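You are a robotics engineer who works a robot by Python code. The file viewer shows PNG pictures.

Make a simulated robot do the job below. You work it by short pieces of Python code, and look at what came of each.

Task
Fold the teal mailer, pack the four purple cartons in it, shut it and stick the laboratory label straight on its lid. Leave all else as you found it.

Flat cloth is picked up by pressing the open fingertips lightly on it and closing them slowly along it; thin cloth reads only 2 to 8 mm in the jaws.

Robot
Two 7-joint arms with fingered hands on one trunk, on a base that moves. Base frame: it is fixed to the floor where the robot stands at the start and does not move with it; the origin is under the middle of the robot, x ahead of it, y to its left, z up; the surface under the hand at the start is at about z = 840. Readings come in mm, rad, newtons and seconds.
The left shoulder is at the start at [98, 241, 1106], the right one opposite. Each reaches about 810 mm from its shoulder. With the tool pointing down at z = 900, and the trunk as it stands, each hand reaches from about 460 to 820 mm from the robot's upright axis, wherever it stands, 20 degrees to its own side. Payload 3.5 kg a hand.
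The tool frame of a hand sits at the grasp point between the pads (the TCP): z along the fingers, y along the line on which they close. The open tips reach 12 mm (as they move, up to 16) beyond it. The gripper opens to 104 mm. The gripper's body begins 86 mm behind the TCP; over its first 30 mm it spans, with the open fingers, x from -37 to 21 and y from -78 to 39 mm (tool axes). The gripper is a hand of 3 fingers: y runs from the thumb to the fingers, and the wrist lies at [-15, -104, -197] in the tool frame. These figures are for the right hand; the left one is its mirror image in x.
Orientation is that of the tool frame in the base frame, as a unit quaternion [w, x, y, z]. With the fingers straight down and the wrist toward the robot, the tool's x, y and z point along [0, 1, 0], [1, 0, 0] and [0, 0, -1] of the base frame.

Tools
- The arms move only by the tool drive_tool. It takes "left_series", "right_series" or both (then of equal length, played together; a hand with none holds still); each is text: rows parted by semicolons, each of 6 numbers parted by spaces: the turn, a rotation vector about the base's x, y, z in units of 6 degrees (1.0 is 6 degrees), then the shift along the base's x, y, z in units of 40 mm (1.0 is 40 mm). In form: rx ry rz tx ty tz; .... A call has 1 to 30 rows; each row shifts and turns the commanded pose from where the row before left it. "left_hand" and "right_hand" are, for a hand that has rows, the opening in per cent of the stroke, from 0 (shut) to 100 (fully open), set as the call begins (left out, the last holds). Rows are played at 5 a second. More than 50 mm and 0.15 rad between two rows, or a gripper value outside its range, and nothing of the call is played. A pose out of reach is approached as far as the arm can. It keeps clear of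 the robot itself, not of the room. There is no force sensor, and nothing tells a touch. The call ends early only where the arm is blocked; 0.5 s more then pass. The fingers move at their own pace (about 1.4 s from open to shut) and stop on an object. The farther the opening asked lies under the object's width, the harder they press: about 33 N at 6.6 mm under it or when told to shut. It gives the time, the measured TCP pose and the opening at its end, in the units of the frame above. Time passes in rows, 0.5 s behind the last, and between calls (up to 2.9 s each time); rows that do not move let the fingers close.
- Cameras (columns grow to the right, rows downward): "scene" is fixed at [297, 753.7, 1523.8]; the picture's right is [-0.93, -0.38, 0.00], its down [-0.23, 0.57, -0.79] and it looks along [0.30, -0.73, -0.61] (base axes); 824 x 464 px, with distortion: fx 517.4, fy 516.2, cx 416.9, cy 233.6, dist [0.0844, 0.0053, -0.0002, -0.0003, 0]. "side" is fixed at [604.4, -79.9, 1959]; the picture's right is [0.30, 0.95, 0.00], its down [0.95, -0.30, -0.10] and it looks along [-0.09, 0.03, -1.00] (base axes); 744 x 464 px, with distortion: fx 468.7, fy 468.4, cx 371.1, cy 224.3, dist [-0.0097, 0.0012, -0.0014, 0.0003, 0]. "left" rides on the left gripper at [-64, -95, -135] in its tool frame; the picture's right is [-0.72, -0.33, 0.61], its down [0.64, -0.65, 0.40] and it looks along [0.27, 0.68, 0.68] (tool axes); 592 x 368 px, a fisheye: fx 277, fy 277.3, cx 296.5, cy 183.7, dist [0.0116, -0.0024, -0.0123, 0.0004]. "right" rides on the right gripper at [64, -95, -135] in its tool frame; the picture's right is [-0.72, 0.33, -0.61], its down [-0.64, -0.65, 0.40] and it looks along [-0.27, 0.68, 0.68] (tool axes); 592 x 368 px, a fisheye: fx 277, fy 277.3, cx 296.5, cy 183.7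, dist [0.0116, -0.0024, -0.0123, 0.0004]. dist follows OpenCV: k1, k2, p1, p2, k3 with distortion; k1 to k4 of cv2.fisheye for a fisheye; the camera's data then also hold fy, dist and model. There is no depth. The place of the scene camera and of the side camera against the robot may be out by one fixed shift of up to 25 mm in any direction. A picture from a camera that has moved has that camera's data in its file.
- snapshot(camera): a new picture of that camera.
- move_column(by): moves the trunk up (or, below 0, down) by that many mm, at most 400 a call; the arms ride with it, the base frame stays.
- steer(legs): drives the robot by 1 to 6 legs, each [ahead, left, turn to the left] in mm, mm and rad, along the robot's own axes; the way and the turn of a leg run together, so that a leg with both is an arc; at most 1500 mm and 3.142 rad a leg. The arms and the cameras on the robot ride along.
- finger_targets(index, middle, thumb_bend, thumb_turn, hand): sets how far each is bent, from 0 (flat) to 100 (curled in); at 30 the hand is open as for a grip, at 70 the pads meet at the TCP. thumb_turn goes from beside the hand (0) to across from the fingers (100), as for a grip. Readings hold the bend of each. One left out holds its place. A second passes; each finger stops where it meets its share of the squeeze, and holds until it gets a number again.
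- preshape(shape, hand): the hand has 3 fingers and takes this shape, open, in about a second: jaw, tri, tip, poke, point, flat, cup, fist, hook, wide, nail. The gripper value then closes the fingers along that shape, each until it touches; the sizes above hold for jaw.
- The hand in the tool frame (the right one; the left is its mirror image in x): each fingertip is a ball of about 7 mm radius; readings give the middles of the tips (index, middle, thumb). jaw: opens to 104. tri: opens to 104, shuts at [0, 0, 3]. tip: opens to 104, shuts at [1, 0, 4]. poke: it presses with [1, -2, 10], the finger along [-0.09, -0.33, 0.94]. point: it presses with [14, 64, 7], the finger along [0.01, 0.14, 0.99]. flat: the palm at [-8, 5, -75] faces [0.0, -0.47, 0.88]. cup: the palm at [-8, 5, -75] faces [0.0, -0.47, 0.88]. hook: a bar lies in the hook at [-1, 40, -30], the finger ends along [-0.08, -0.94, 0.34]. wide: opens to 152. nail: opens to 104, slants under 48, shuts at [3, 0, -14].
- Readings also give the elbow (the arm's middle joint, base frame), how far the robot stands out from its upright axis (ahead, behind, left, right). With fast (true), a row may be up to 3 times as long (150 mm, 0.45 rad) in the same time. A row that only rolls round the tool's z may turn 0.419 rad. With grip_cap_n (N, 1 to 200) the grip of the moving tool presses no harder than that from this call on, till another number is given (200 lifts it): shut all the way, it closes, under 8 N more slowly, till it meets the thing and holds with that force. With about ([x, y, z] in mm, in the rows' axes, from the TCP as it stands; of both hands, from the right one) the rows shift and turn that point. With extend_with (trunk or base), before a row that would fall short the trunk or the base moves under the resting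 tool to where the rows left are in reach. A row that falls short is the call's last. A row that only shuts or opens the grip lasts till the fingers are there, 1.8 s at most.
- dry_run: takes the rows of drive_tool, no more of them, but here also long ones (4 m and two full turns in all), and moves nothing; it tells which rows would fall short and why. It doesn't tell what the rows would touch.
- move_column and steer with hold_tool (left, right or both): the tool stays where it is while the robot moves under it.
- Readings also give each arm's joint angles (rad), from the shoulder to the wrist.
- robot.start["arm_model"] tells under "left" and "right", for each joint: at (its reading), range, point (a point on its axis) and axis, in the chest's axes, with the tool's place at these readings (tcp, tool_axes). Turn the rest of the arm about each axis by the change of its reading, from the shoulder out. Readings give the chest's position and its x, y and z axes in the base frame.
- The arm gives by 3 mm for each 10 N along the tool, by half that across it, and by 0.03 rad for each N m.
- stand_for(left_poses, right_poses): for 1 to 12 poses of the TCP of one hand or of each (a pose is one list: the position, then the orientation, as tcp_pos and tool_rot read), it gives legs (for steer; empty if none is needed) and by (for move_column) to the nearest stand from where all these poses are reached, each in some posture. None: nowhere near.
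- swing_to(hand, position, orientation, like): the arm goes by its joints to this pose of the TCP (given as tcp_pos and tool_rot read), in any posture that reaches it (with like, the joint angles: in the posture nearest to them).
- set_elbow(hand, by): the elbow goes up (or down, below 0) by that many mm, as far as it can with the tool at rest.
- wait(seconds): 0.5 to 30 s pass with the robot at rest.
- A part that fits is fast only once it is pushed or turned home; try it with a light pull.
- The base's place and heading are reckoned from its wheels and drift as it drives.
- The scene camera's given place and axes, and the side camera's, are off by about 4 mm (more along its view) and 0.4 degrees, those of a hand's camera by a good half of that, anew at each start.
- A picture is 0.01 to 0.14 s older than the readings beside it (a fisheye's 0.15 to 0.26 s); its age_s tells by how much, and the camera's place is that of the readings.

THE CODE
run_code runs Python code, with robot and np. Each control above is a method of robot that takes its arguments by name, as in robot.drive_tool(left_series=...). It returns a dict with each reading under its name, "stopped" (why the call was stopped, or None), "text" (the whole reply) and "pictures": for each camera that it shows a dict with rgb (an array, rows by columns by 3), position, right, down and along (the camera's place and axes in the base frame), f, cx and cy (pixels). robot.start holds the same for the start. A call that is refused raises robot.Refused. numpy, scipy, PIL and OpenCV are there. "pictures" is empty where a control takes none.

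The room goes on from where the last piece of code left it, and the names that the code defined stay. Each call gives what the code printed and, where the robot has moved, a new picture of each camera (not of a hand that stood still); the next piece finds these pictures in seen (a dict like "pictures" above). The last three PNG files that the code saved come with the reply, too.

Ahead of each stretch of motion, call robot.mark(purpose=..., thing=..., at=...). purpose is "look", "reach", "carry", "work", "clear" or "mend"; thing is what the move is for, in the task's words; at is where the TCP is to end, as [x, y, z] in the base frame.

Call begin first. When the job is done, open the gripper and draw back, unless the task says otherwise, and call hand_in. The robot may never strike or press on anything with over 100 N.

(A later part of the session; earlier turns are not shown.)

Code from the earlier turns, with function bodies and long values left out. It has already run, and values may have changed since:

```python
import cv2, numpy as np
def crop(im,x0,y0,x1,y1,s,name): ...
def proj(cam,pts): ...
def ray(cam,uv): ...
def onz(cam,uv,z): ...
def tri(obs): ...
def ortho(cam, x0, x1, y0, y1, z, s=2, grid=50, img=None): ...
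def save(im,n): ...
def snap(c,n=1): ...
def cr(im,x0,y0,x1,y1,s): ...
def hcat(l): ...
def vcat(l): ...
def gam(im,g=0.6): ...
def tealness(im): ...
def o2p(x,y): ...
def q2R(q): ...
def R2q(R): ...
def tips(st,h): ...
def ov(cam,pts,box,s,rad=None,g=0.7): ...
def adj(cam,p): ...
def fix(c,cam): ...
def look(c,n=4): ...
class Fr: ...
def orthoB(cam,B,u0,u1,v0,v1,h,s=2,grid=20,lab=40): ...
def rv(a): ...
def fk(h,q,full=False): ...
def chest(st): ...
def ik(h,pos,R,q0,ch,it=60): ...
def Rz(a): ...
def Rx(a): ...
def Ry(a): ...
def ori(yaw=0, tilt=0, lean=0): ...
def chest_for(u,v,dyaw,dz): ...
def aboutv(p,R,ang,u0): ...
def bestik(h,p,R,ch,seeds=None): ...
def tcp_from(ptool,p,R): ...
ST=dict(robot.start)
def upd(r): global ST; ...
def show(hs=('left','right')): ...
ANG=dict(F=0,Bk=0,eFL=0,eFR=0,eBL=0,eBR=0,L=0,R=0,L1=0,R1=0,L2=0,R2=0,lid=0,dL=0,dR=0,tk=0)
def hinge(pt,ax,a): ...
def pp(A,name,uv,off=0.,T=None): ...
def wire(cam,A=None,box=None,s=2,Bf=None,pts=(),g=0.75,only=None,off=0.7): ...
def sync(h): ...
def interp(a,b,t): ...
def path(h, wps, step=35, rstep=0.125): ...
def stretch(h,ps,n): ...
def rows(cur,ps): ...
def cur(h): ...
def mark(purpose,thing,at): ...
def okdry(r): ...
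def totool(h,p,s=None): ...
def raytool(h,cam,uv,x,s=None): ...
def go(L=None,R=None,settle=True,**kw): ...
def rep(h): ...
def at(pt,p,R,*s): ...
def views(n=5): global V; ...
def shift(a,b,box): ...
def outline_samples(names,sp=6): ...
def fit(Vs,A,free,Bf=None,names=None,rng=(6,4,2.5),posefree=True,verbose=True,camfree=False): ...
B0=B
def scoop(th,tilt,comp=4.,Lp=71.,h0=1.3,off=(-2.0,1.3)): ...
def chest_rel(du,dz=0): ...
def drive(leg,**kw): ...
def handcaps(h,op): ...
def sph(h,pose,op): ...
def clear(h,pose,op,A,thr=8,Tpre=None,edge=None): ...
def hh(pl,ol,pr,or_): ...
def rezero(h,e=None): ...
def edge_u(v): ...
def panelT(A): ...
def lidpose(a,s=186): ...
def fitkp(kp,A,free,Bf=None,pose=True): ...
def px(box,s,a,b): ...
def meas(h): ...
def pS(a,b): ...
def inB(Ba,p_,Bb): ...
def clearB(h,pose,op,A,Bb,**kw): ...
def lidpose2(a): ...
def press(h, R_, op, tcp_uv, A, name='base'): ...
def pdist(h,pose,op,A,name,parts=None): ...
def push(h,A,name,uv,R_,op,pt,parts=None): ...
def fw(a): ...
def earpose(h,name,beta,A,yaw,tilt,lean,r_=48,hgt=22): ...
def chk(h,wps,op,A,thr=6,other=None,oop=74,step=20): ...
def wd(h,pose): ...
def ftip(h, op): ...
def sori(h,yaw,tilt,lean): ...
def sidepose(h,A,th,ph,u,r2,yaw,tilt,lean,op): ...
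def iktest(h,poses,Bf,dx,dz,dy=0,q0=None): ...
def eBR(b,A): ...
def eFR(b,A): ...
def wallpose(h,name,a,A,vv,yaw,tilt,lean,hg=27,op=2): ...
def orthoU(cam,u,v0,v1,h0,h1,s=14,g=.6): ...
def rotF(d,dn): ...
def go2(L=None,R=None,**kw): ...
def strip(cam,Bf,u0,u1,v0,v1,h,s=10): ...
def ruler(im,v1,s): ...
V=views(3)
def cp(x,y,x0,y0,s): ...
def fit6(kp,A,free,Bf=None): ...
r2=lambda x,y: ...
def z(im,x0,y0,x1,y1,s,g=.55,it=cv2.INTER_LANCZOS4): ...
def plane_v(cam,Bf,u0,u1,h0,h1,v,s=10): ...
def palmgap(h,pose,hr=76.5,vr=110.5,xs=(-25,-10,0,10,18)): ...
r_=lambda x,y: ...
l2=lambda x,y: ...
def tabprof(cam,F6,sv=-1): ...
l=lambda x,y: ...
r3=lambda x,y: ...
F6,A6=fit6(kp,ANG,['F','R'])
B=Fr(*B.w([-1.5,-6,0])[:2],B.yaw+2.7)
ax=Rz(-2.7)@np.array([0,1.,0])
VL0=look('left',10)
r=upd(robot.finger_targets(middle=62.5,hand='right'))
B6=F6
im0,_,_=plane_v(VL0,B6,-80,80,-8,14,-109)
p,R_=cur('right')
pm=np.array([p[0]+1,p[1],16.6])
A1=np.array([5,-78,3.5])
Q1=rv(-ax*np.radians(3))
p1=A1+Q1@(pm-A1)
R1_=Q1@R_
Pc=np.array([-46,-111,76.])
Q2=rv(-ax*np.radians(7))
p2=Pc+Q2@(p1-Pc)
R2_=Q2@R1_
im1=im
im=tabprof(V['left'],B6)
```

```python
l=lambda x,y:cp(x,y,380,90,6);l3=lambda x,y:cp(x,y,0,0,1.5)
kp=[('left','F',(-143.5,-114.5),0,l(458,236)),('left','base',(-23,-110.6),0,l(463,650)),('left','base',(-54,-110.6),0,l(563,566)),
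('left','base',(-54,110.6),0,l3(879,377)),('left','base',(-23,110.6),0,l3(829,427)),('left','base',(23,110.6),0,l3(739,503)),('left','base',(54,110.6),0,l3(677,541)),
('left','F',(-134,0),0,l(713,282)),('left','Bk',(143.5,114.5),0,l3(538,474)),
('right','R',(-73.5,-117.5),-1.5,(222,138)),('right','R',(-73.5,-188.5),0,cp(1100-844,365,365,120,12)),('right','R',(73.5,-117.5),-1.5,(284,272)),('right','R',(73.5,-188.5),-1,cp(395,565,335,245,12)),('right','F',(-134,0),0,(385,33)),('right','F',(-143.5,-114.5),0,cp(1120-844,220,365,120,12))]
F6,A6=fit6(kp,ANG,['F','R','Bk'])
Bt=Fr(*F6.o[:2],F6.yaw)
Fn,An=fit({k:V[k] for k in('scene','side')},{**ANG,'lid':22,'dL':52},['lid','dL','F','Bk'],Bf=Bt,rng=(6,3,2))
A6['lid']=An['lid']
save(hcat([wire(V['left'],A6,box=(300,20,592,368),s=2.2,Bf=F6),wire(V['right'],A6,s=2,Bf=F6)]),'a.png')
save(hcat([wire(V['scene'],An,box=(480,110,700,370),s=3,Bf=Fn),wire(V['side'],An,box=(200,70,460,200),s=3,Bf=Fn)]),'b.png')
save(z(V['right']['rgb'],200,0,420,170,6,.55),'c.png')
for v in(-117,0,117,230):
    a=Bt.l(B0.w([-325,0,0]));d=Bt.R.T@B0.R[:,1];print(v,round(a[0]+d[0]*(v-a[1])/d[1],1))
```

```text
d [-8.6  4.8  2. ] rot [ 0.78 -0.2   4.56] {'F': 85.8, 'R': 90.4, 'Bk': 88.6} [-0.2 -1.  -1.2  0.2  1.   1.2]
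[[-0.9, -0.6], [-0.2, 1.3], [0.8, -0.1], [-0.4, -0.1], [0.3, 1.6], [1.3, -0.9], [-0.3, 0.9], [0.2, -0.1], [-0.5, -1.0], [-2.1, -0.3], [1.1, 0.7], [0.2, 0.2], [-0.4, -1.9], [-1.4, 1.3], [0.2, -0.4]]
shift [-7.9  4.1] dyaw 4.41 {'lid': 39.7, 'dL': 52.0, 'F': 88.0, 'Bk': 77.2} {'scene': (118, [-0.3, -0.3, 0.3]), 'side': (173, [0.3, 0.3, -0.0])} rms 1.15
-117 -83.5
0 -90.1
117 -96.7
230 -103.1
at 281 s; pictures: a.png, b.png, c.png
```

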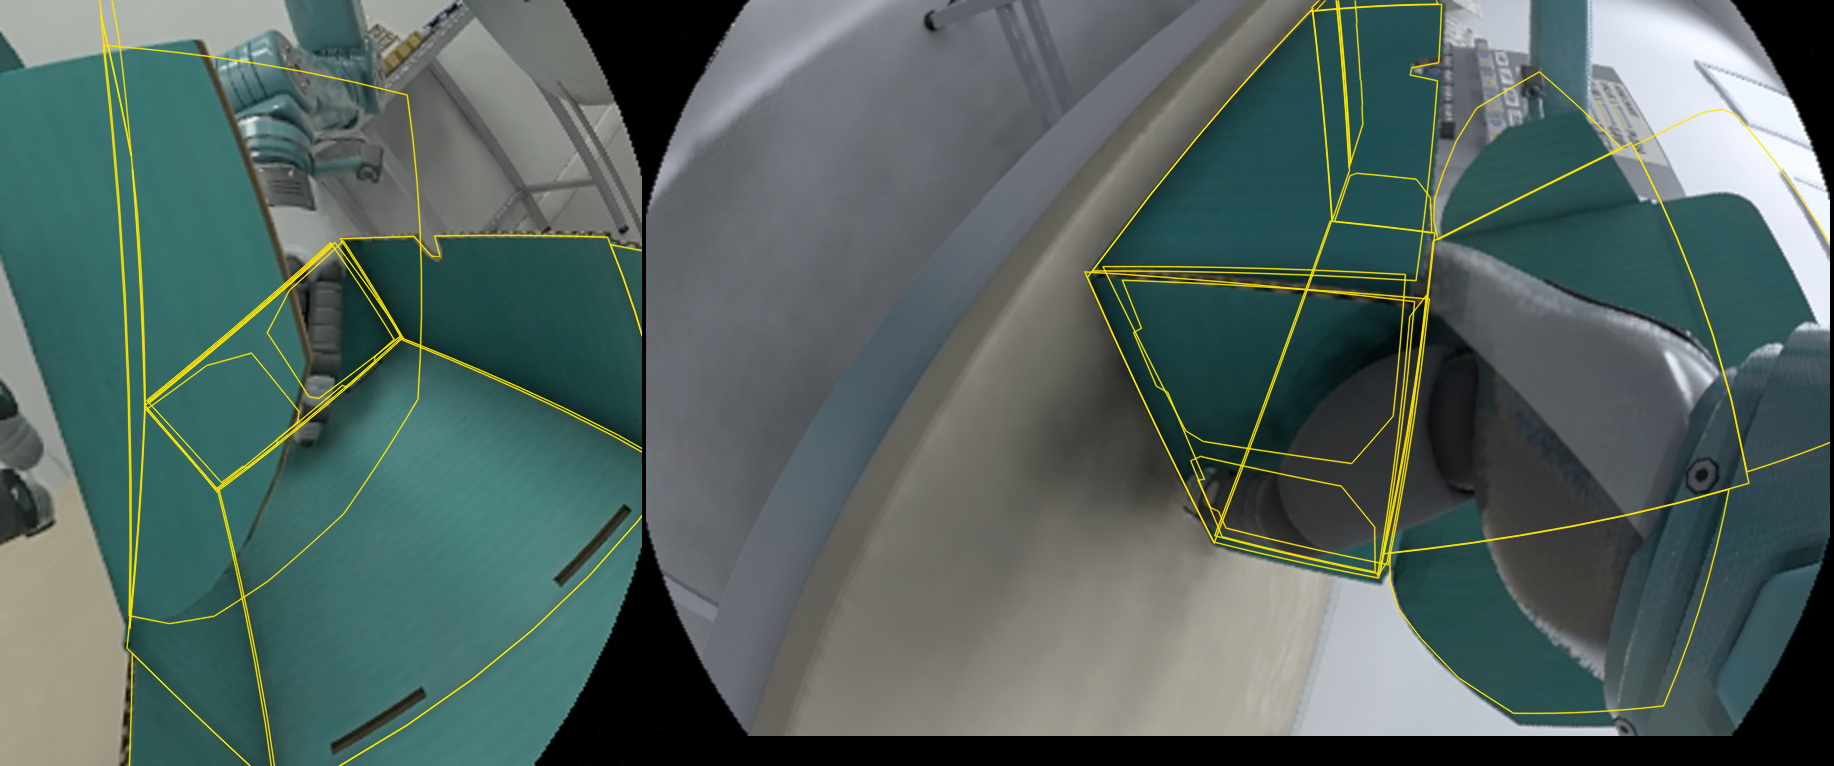

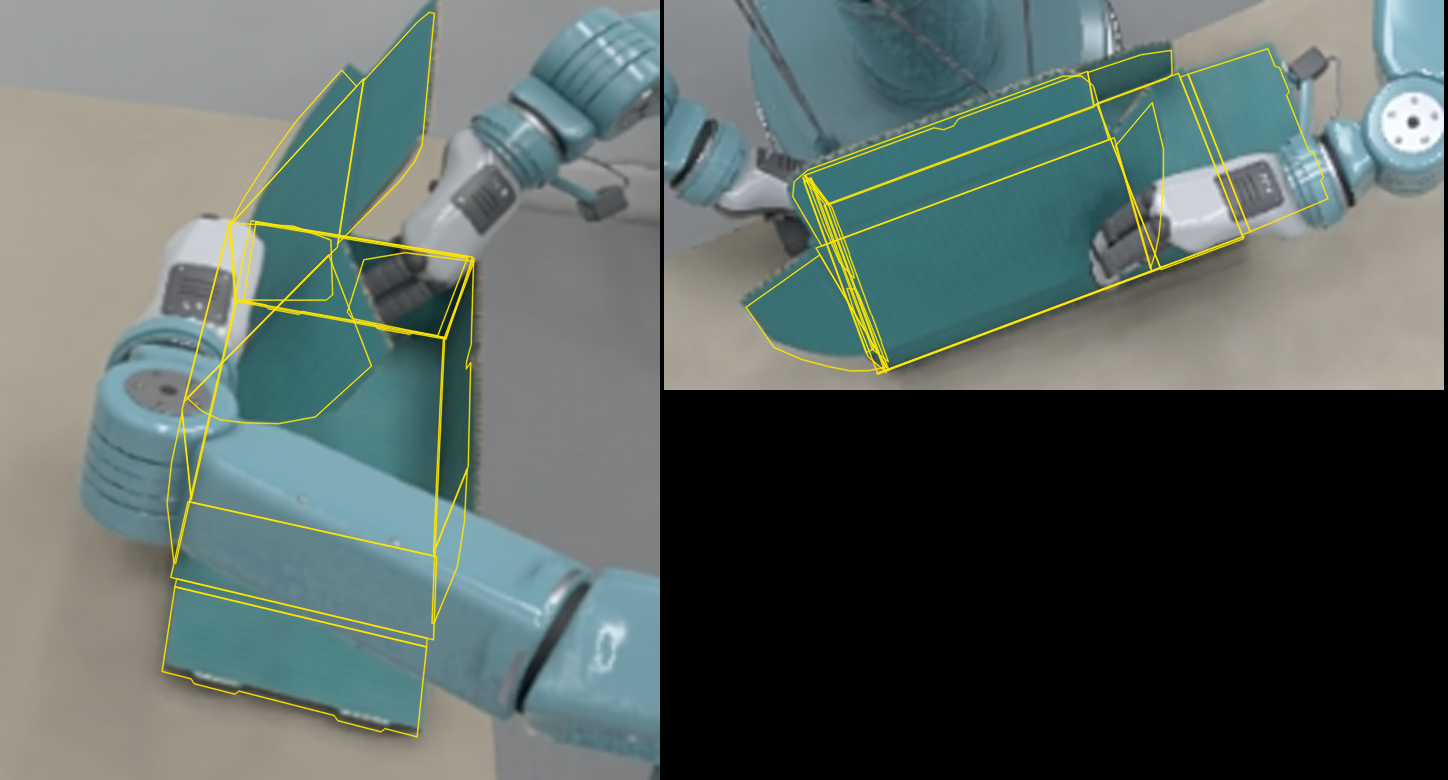

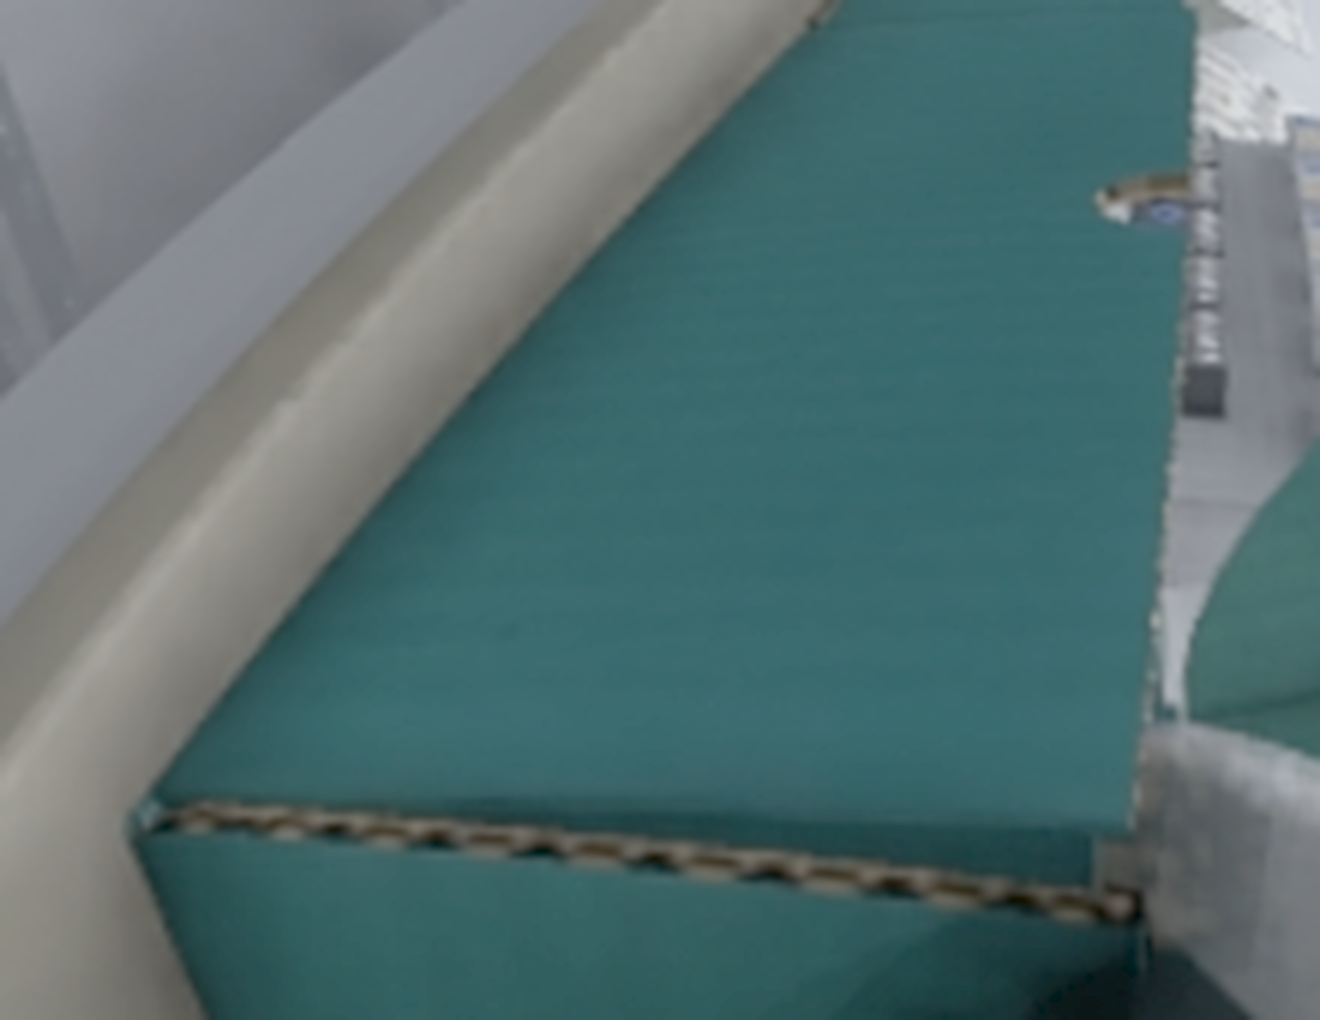

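```python
Bq=B;B=Fr(*F6.o[:2],F6.yaw);ANG.update(F=85.8,R=90.4,Bk=88,lid=22);B6=F6
r=upd(robot.finger_targets(index=25,hand='right'));print(r['stopped'],ST['right_bend']);rep('right')
p,R_=cur('right')
go(R=[(p+[0,0.7,-8],R_,3)],hold=2)
V['left']=look('left',10);V['right']=look('right',10)
im1=im;im=tabprof(V['left'],B6);save(vcat([im1,im]),'a.png')
save(hcat([z(V['left']['rgb'],380,90,530,240,6),z(V['right']['rgb'],335,245,405,315,7,.5),z(V['right']['rgb'],365,120,425,190,7,.45)]),'b.png');print(ST['right_bend'])
```

```text
None [41.0, 62.0, 71.0, 100.0]
right err [-1.6  1.9  5.3] [ 0.4  1.5 -0.3] fkerr [-3.3  1.5  5.6] ft [[6.5, 44.0, 3.4], [-10.6, 16.1, 4.7], [0.6, -6.9, 1.5]]
right tcp [   7.5 -117.2   18.3] open 36.2 tips [[10.8, -73.2, 11.6], [20.5, -102.7, 22.1], [7.1, -124.1, 16.8]] q [0.255, 0.737, -0.703, 2.265, 0.337, -0.892, -0.6]
right err [-2.6  2.2 10.8] [ 0.6  1.5 -0.4] fkerr [-3.6  2.1 11.7] ft [[5.6, 47.4, 4.2], [-10.6, 17.0, 4.5], [-0.7, -7.0, 1.9]]
right tcp [   6.4 -116.2   15.8] open 40.2 tips [[11.5, -69.0, 9.2], [19.4, -100.8, 19.7], [7.3, -123.4, 14.8]] q [0.25, 0.733, -0.705, 2.258, 0.33, -0.881, -0.6]
(-46, -30)
 h [8.0, 7.5, 7.0, 6.5, 6.0, 5.5, 5.0, 4.5, 4.0, 3.5, 3.0, 2.5, 2.0, 1.5, 1.0, 0.5, 0.0, -0.5, -1.0, -1.5]
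 R [8, 8, 8, 8, 7, 8, 13, 23, 34, 39, 37, 31, 24, 21, 19, 19, 20, 20, 20, 19]
 G [30, 29, 28, 27, 25, 25, 30, 38, 49, 54, 53, 47, 42, 40, 40, 41, 42, 42, 43, 43]
(-66, -58)
 h [8.0, 7.5, 7.0, 6.5, 6.0, 5.5, 5.0, 4.5, 4.0, 3.5, 3.0, 2.5, 2.0, 1.5, 1.0, 0.5, 0.0, -0.5, -1.0, -1.5]
 R [6, 5, 4, 3, 4, 6, 10, 13, 15, 16, 16, 16, 16, 17, 17, 18, 18, 19, 20, 20]
 G [20, 20, 19, 18, 19, 21, 25, 29, 31, 32, 33, 34, 35, 36, 36, 37, 39, 40, 41, 43]
(32, 46)
 h [8.0, 7.5, 7.0, 6.5, 6.0, 5.5, 5.0, 4.5, 4.0, 3.5, 3.0, 2.5, 2.0, 1.5, 1.0, 0.5, 0.0, -0.5, -1.0, -1.5]
 R [31, 31, 31, 31, 31, 31, 31, 31, 31, 31, 31, 31, 31, 31, 31, 31, 31, 31, 31, 31]
 G [81, 81, 80, 80, 80, 80, 81, 81, 81, 80, 80, 80, 81, 81, 81, 81, 80, 80, 80, 81]
(58, 66)
 h [8.0, 7.5, 7.0, 6.5, 6.0, 5.5, 5.0, 4.5, 4.0, 3.5, 3.0, 2.5, 2.0, 1.5, 1.0, 0.5, 0.0, -0.5, -1.0, -1.5]
 R [32, 32, 32, 32, 32, 32, 31, 31, 31, 31, 31, 31, 31, 31, 31, 31, 30, 30, 30, 30]
 G [81, 81, 81, 81, 81, 81, 81, 81, 80, 80, 80, 80, 80, 80, 80, 80, 80, 79, 79, 79]
[38.0, 61.0, 71.0, 100.0]
at 283 s; pictures: scene, right, side, a.png, b.png
```

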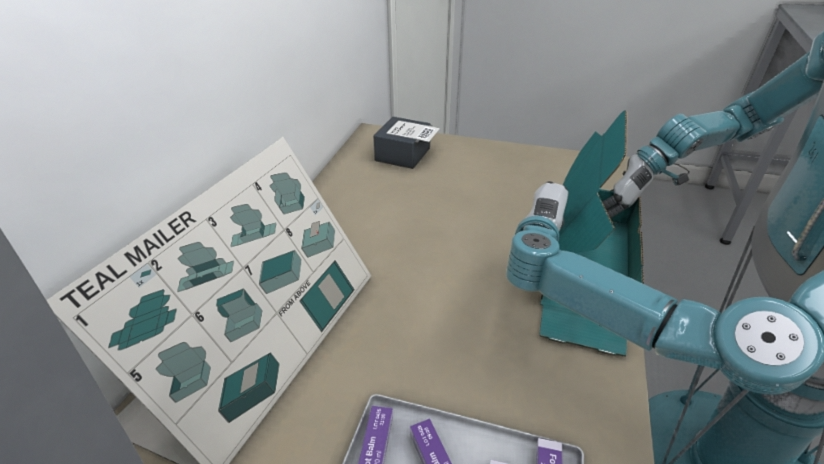

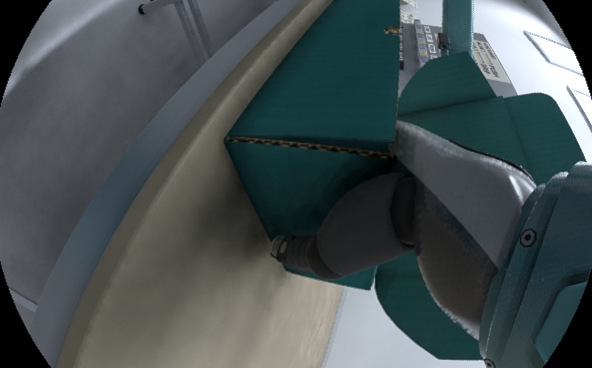

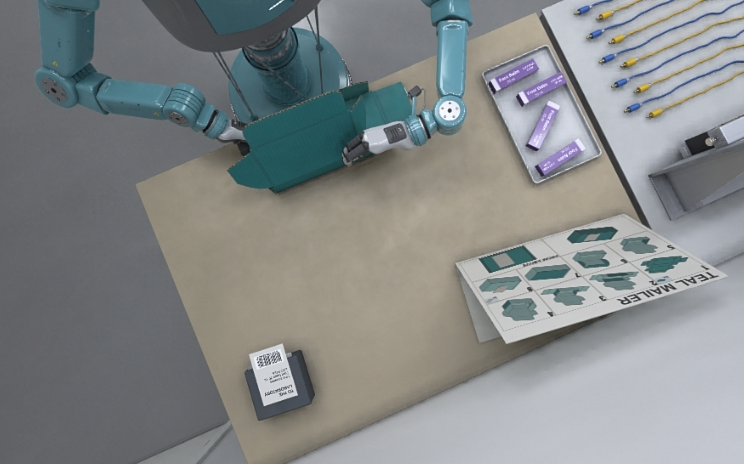

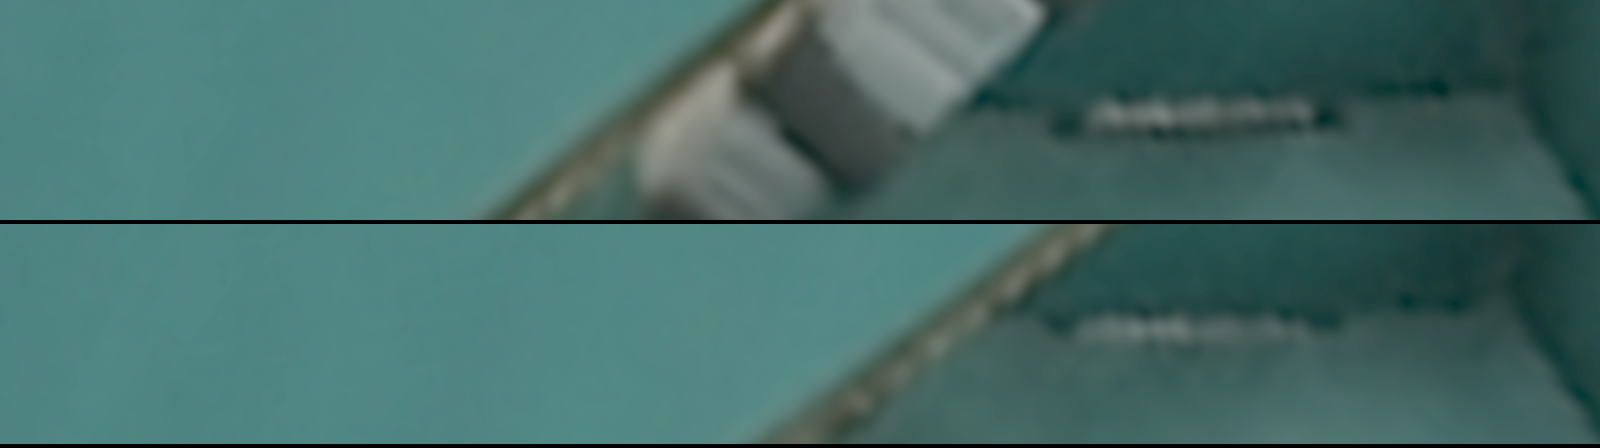

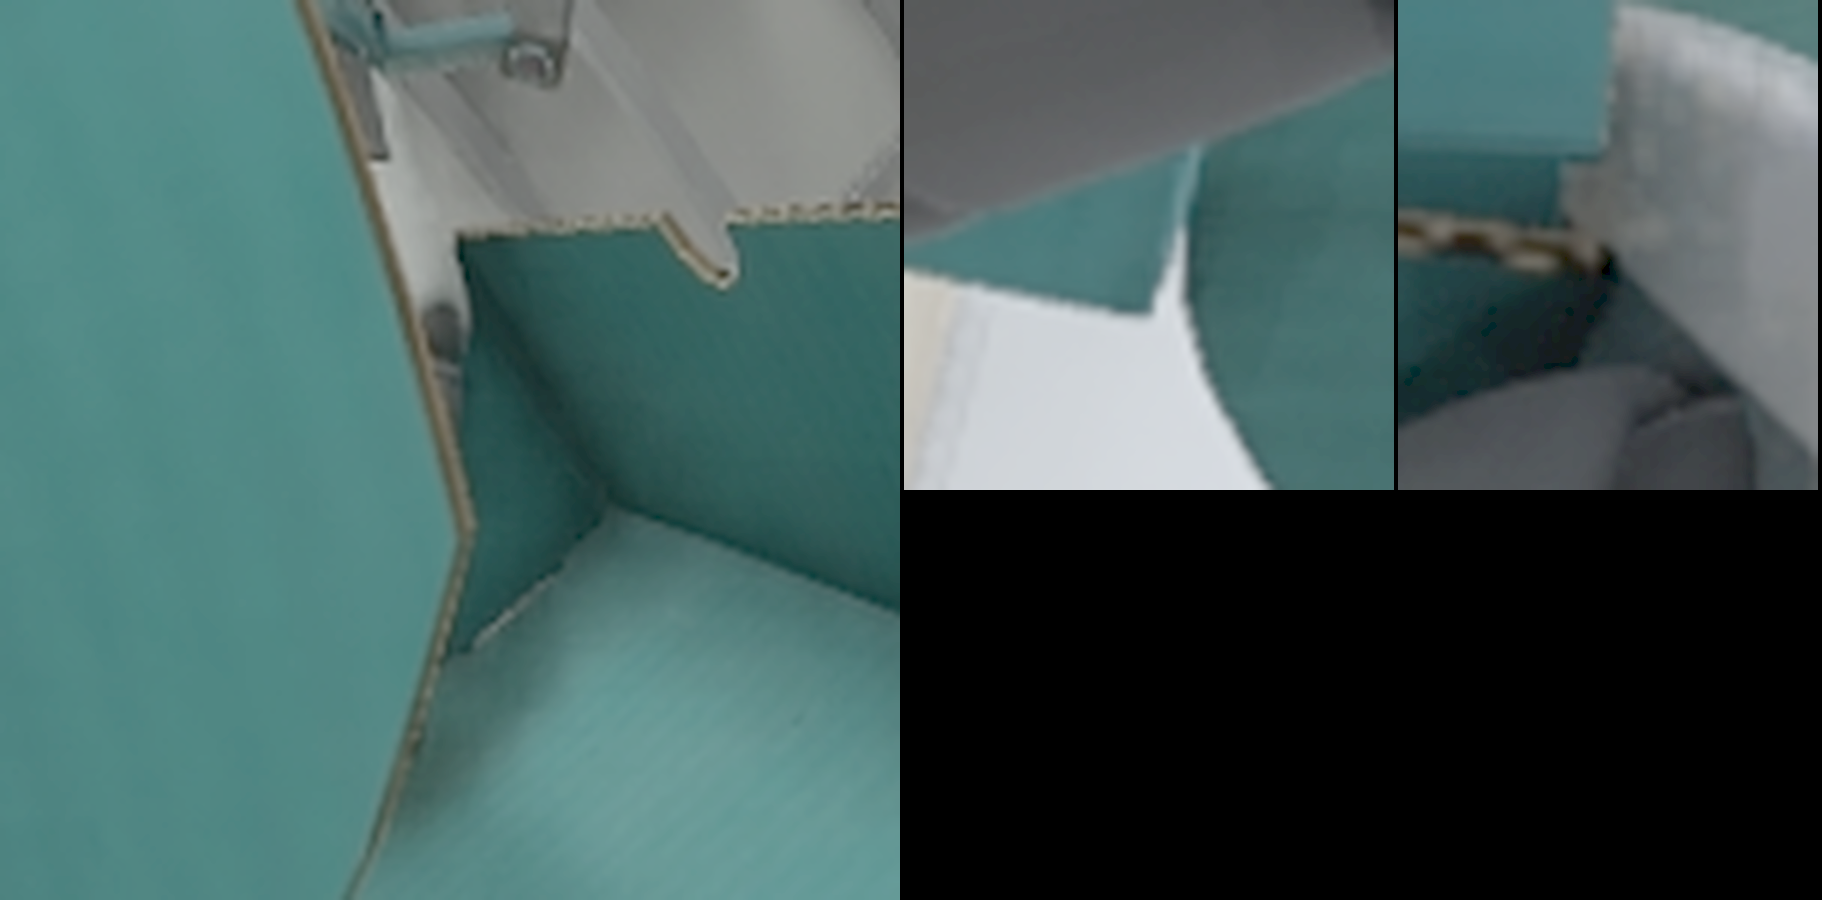

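```python
go(R=[cur('right')],hold=0,grip_cap_n=24,quiet=True)
r=upd(robot.finger_targets(middle=68,hand='right'));print(r['stopped'],ST['right_bend']);rep('right')
V['left']=look('left',10);V['right']=look('right',10)
im1=im;im=tabprof(V['left'],B6);save(vcat([im1,im]),'a.png')
save(hcat([z(V['left']['rgb'],380,90,530,240,6),z(V['right']['rgb'],335,245,405,315,7,.5),z(V['right']['rgb'],365,120,425,190,7,.45)]),'b.png');print(ST['right_bend'])
```

```text
None [27.0, 64.0, 70.0, 100.0]
right err [-3.1  3.3 10.8] [0.6 1.6 0.1] fkerr [-4.   3.8 11.1] ft [[6.7, 65.5, -0.3], [-11.3, 13.9, 5.0], [-1.6, -8.4, 3.4]]
right tcp [   6.  -115.1   15.8] open 59.0 tips [[9.0, -49.4, 12.0], [19.3, -102.8, 19.8], [8.4, -123.8, 14.3]] q [0.257, 0.735, -0.712, 2.255, 0.34, -0.878, -0.607]
(-46, -30)
 h [8.0, 7.5, 7.0, 6.5, 6.0, 5.5, 5.0, 4.5, 4.0, 3.5, 3.0, 2.5, 2.0, 1.5, 1.0, 0.5, 0.0, -0.5, -1.0, -1.5]
 R [8, 8, 8, 7, 8, 12, 20, 30, 37, 37, 31, 25, 21, 20, 20, 19, 19, 19, 19, 19]
 G [27, 27, 26, 25, 24, 27, 35, 44, 51, 51, 47, 42, 39, 39, 40, 41, 41, 42, 42, 42]
(-66, -58)
 h [8.0, 7.5, 7.0, 6.5, 6.0, 5.5, 5.0, 4.5, 4.0, 3.5, 3.0, 2.5, 2.0, 1.5, 1.0, 0.5, 0.0, -0.5, -1.0, -1.5]
 R [5, 5, 4, 4, 6, 9, 12, 14, 15, 15, 15, 15, 16, 16, 17, 18, 18, 19, 20, 20]
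 G [19, 19, 18, 18, 20, 24, 28, 30, 31, 31, 32, 33, 34, 35, 36, 37, 39, 40, 41, 43]
(32, 46)
 h [8.0, 7.5, 7.0, 6.5, 6.0, 5.5, 5.0, 4.5, 4.0, 3.5, 3.0, 2.5, 2.0, 1.5, 1.0, 0.5, 0.0, -0.5, -1.0, -1.5]
 R [32, 32, 32, 32, 32, 32, 32, 32, 32, 32, 32, 32, 32, 32, 32, 32, 32, 32, 32, 32]
 G [82, 82, 82, 82, 82, 82, 82, 82, 82, 82, 82, 82, 82, 81, 81, 81, 82, 82, 81, 81]
(58, 66)
 h [8.0, 7.5, 7.0, 6.5, 6.0, 5.5, 5.0, 4.5, 4.0, 3.5, 3.0, 2.5, 2.0, 1.5, 1.0, 0.5, 0.0, -0.5, -1.0, -1.5]
 R [32, 32, 32, 32, 32, 31, 31, 31, 31, 31, 31, 31, 31, 30, 30, 30, 30, 30, 30, 31]
 G [81, 81, 81, 81, 81, 81, 81, 81, 81, 81, 81, 80, 80, 80, 80, 80, 80, 80, 80, 80]
[27.0, 64.0, 70.0, 100.0]
at 285 s; pictures: scene, right, side, a.png, b.png
```

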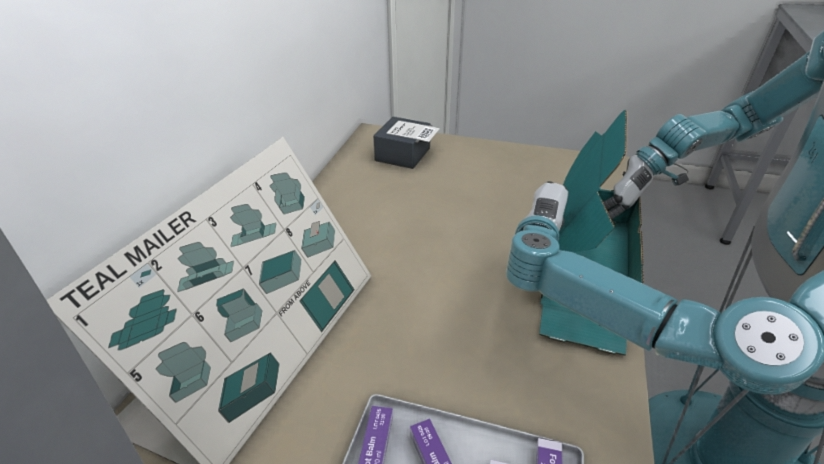

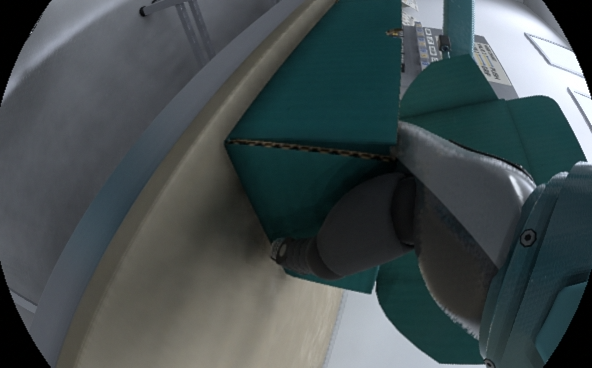

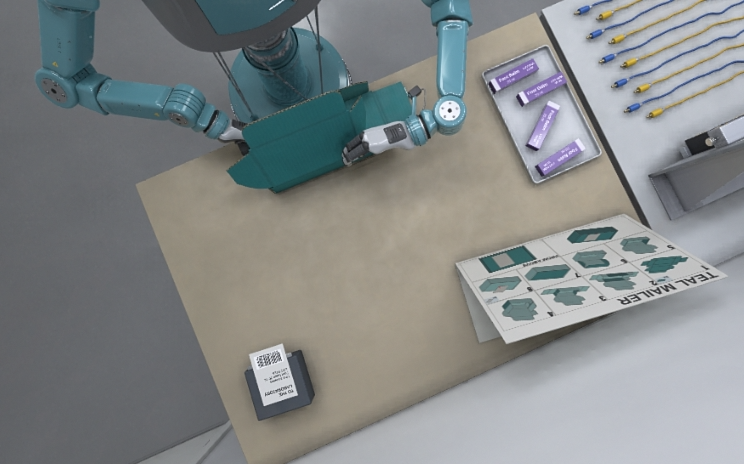

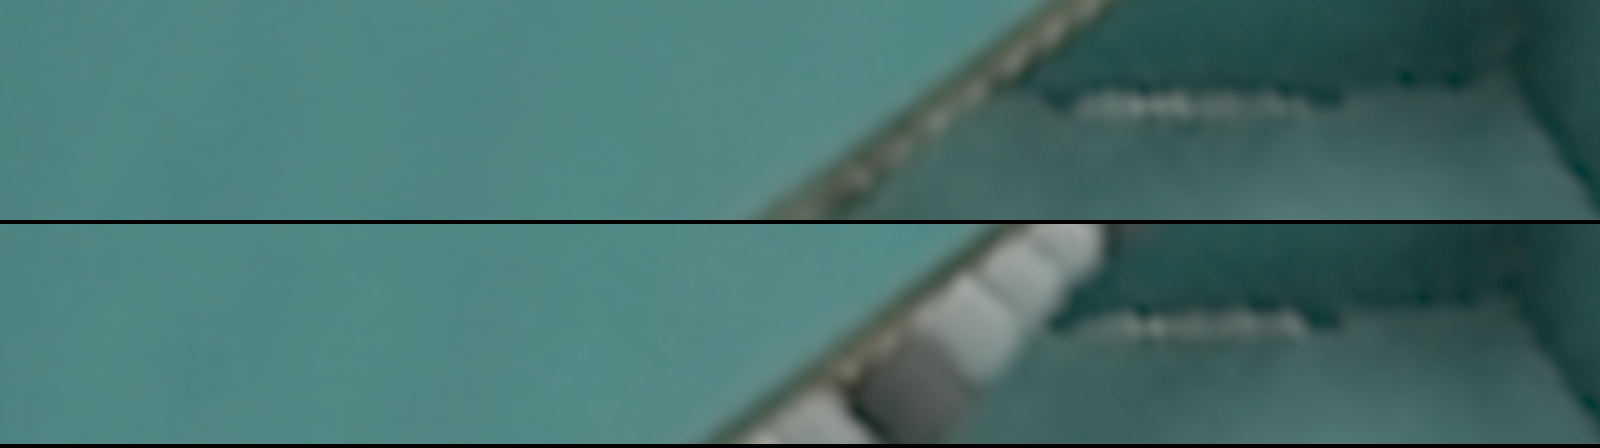

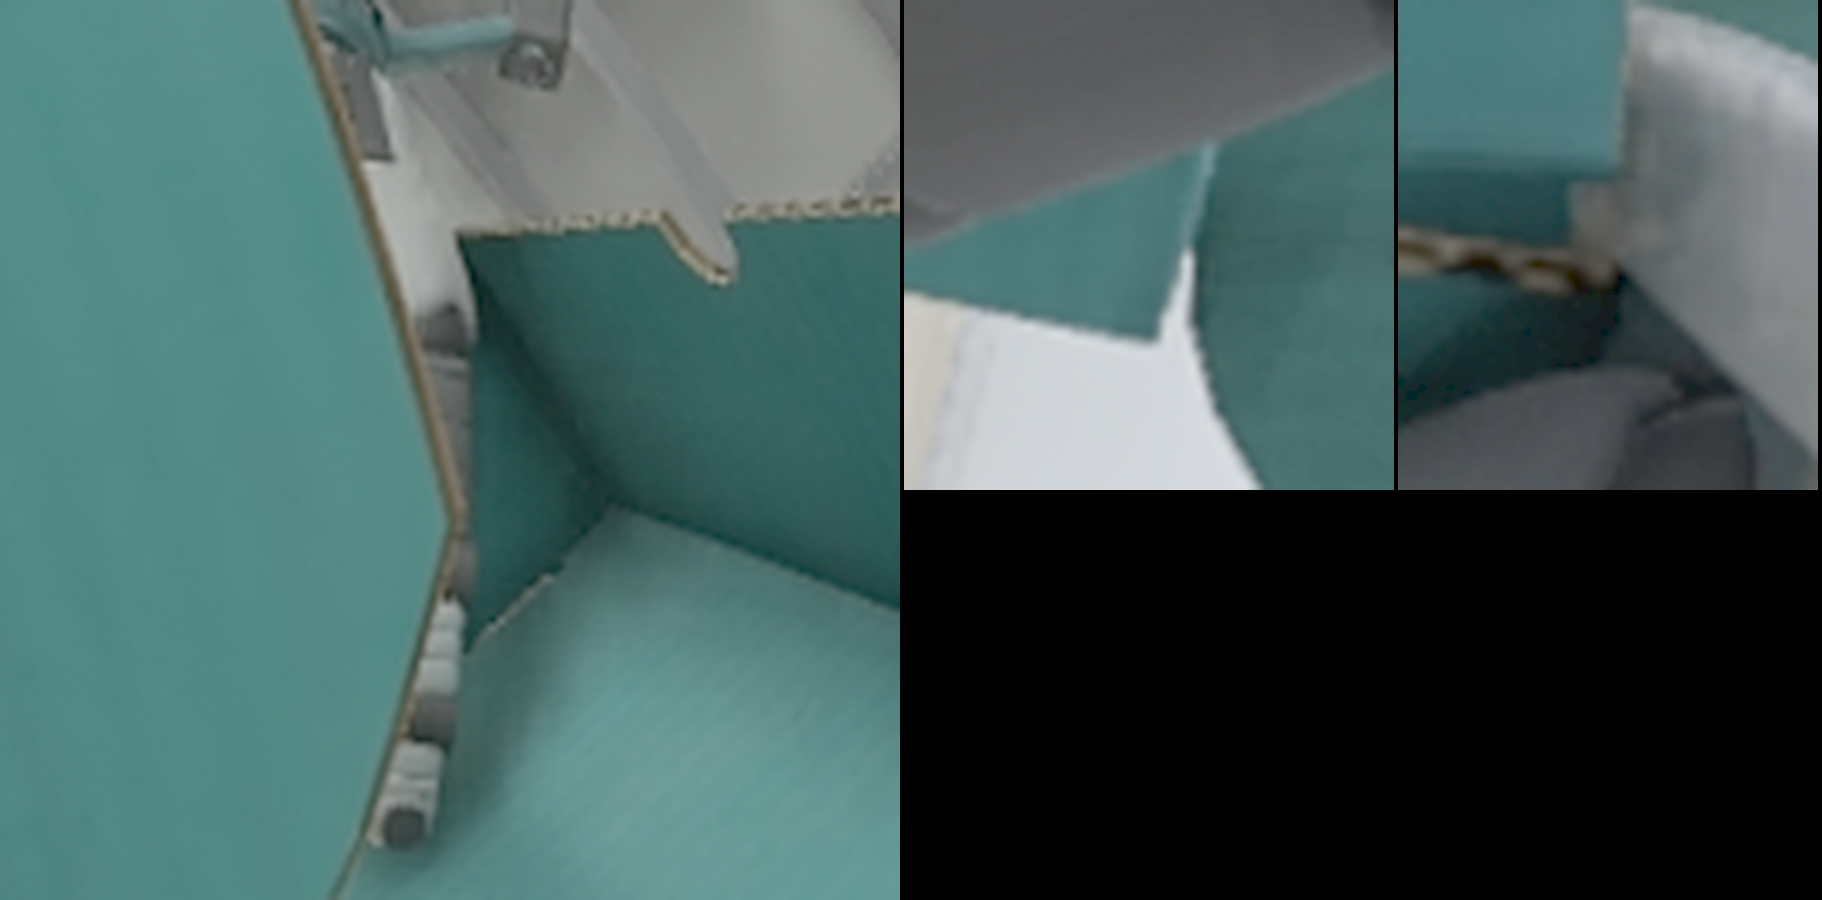

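```python
upd(robot.wait(seconds=6))
r=upd(robot.finger_targets(middle=54,hand='right'))
pm,_=meas('right');p,R_=cur('right')
mark('clear','teal mailer: right wall, check that it holds',pm+[0,0,8])
go(R=[(pm+[0,0,8],R_,5)],hold=2)
views(10)
im1=im;im=tabprof(V['left'],B6);save(vcat([im1,im]),'a.png')
save(hcat([z(V['left']['rgb'],380,90,530,240,6),z(V['right']['rgb'],320,100,440,320,4,.5)]),'b.png');print(ST['right_bend'])
```

```text
right err [ 0.2 -1.4 -1. ] [ 0.2  0.1 -0. ] fkerr [-0.9 -1.4 -0.3] ft [[6.7, 64.7, -0.2], [-10.4, 25.9, 5.0], [-0.2, -4.7, 1.2]]
right tcp [   6.1 -118.    22.7] open 54.2 tips [[9.4, -53.2, 18.4], [20.3, -93.7, 26.4], [6.5, -122.8, 22.0]] q [0.246, 0.742, -0.702, 2.288, 0.311, -0.894, -0.602]
(-46, -30)
 h [8.0, 7.5, 7.0, 6.5, 6.0, 5.5, 5.0, 4.5, 4.0, 3.5, 3.0, 2.5, 2.0, 1.5, 1.0, 0.5, 0.0, -0.5, -1.0, -1.5]
 R [30, 30, 30, 30, 30, 30, 30, 30, 30, 30, 30, 30, 30, 30, 30, 30, 30, 30, 30, 30]
 G [79, 79, 79, 79, 79, 79, 79, 78, 78, 79, 79, 79, 78, 78, 78, 78, 78, 78, 78, 78]
(-66, -58)
 h [8.0, 7.5, 7.0, 6.5, 6.0, 5.5, 5.0, 4.5, 4.0, 3.5, 3.0, 2.5, 2.0, 1.5, 1.0, 0.5, 0.0, -0.5, -1.0, -1.5]
 R [29, 29, 29, 29, 29, 29, 29, 29, 29, 30, 29, 29, 29, 29, 29, 29, 29, 29, 29, 29]
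 G [78, 78, 78, 78, 78, 77, 77, 77, 78, 78, 77, 77, 77, 78, 78, 78, 77, 77, 77, 78]
(32, 46)
 h [8.0, 7.5, 7.0, 6.5, 6.0, 5.5, 5.0, 4.5, 4.0, 3.5, 3.0, 2.5, 2.0, 1.5, 1.0, 0.5, 0.0, -0.5, -1.0, -1.5]
 R [30, 30, 30, 30, 30, 30, 30, 30, 30, 30, 30, 30, 29, 29, 29, 30, 30, 30, 30, 30]
 G [77, 77, 77, 77, 77, 77, 77, 77, 77, 77, 77, 77, 77, 77, 77, 78, 78, 78, 78, 77]
(58, 66)
 h [8.0, 7.5, 7.0, 6.5, 6.0, 5.5, 5.0, 4.5, 4.0, 3.5, 3.0, 2.5, 2.0, 1.5, 1.0, 0.5, 0.0, -0.5, -1.0, -1.5]
 R [30, 30, 31, 31, 31, 31, 30, 30, 30, 30, 30, 30, 30, 30, 30, 30, 30, 30, 31, 30]
 G [77, 77, 78, 78, 78, 78, 78, 78, 78, 78, 78, 78, 78, 77, 77, 77, 77, 77, 77, 77]
[25.0, 54.0, 74.0, 100.0]
at 293 s; pictures: scene, right, side, a.png, b.png
```

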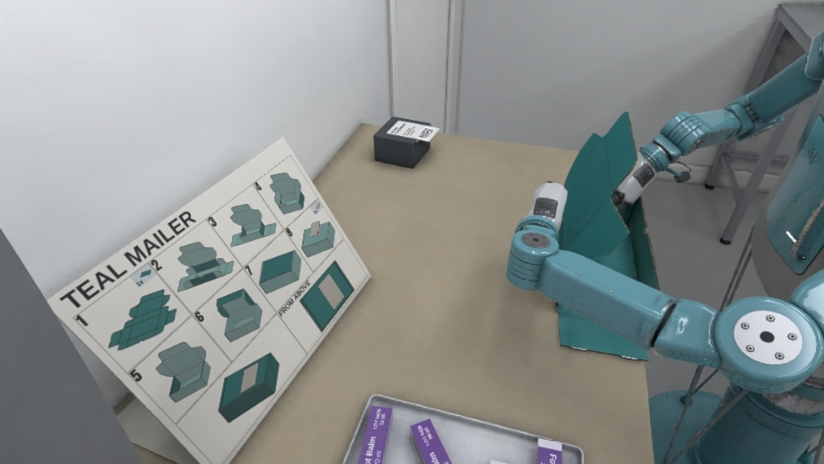

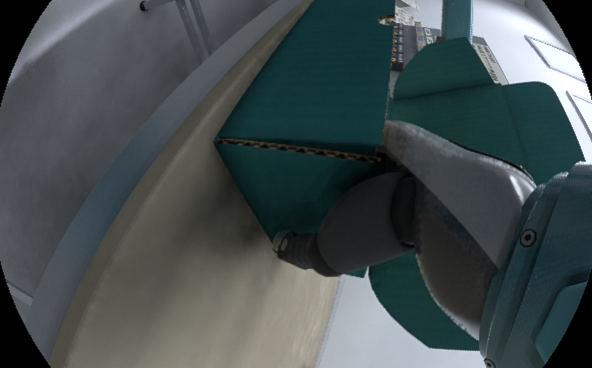

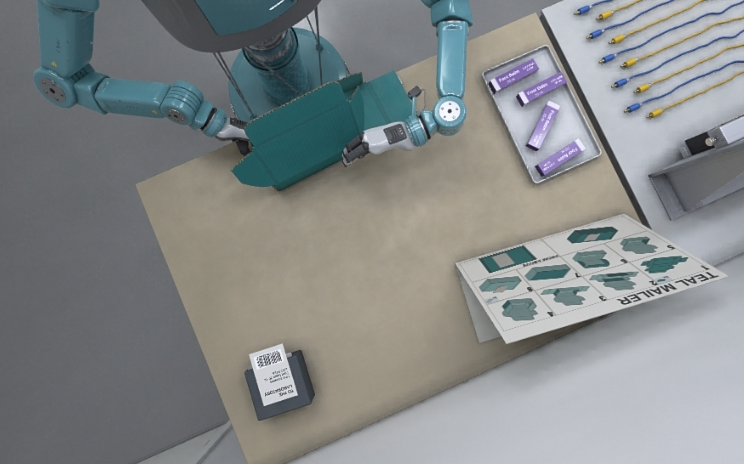

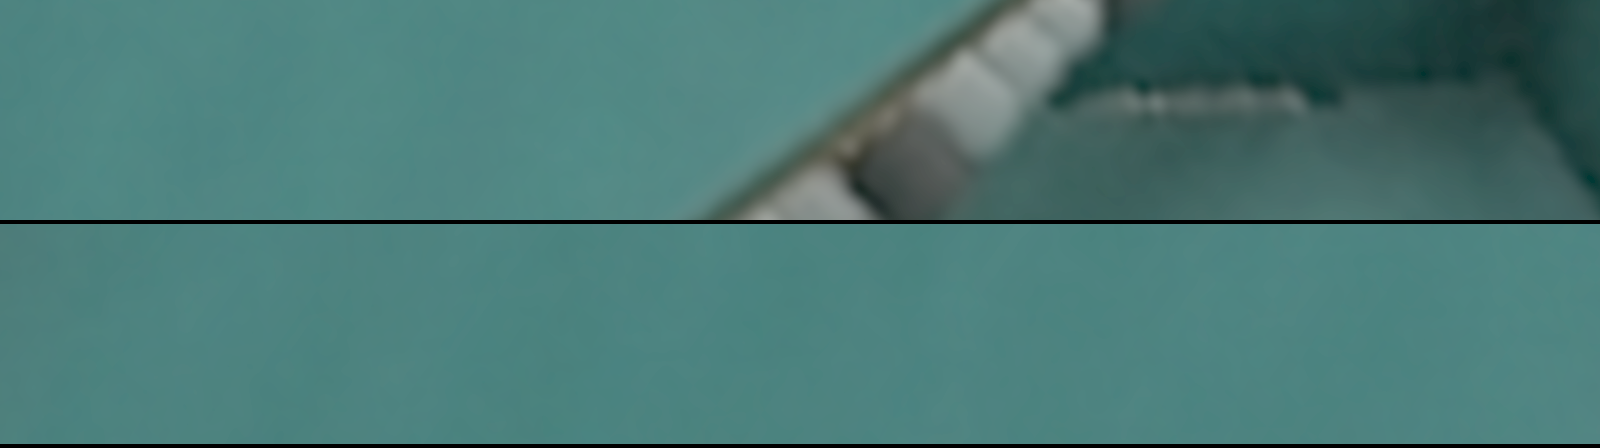

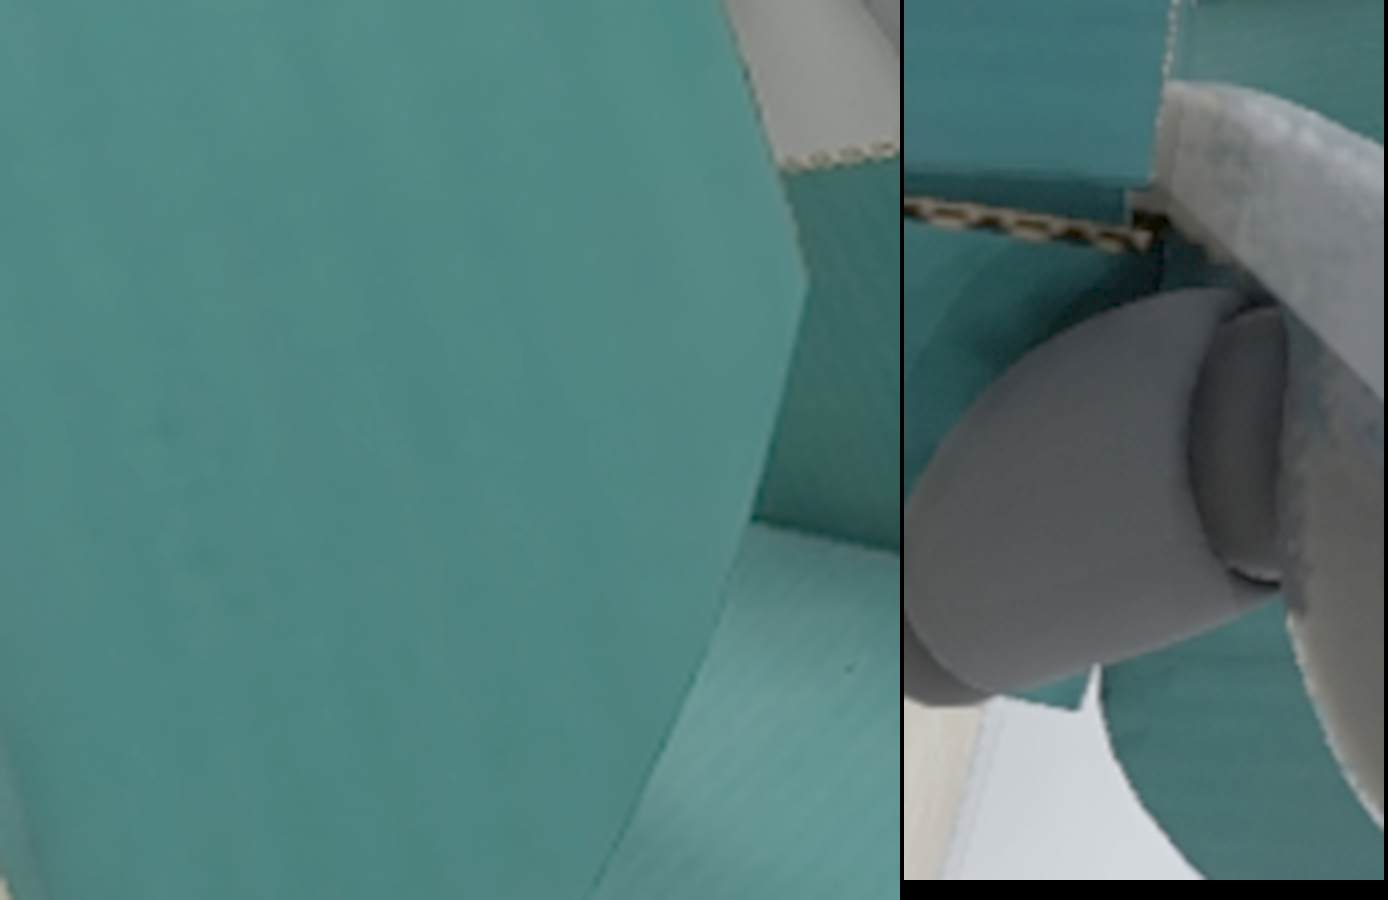

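```python
B_try=Fr(*B.w([-16,10,0])[:2],B.yaw+9.5)
Fn,An=fit({k:V[k] for k in('scene','side')},{**ANG,'lid':22,'dL':52,'Bk':87},['lid','dL','F'],Bf=B_try,rng=(8,5,3,2))
print(Fn.o,Fn.yaw)
save(hcat([wire(V['scene'],An,box=(480,90,700,380),s=3,Bf=Fn),wire(V['side'],An,box=(200,50,460,200),s=3.5,Bf=Fn)]),'b.png')
save(hcat([wire(V['left'],An,box=(300,0,592,368),s=2.2,Bf=Fn),wire(V['right'],An,s=2,Bf=Fn)]),'a.png')
save(hcat([z(V['right']['rgb'],360,130,410,180,16,.45),z(V['right']['rgb'],340,245,390,295,16,.5)]),'c.png')
```

```text
shift [-13.4   4.1] dyaw 6.36 {'lid': 25.8, 'dL': 52.0, 'F': 87.5} {'scene': (76, [-0.0, -0.1, 0.1]), 'side': (133, [0.0, 0.1, -0.0])} rms 0.66
[ 278.29628753 -138.81841499  840.        ] 9.621743307311926
at 293 s; pictures: b.png, a.png, c.png
```

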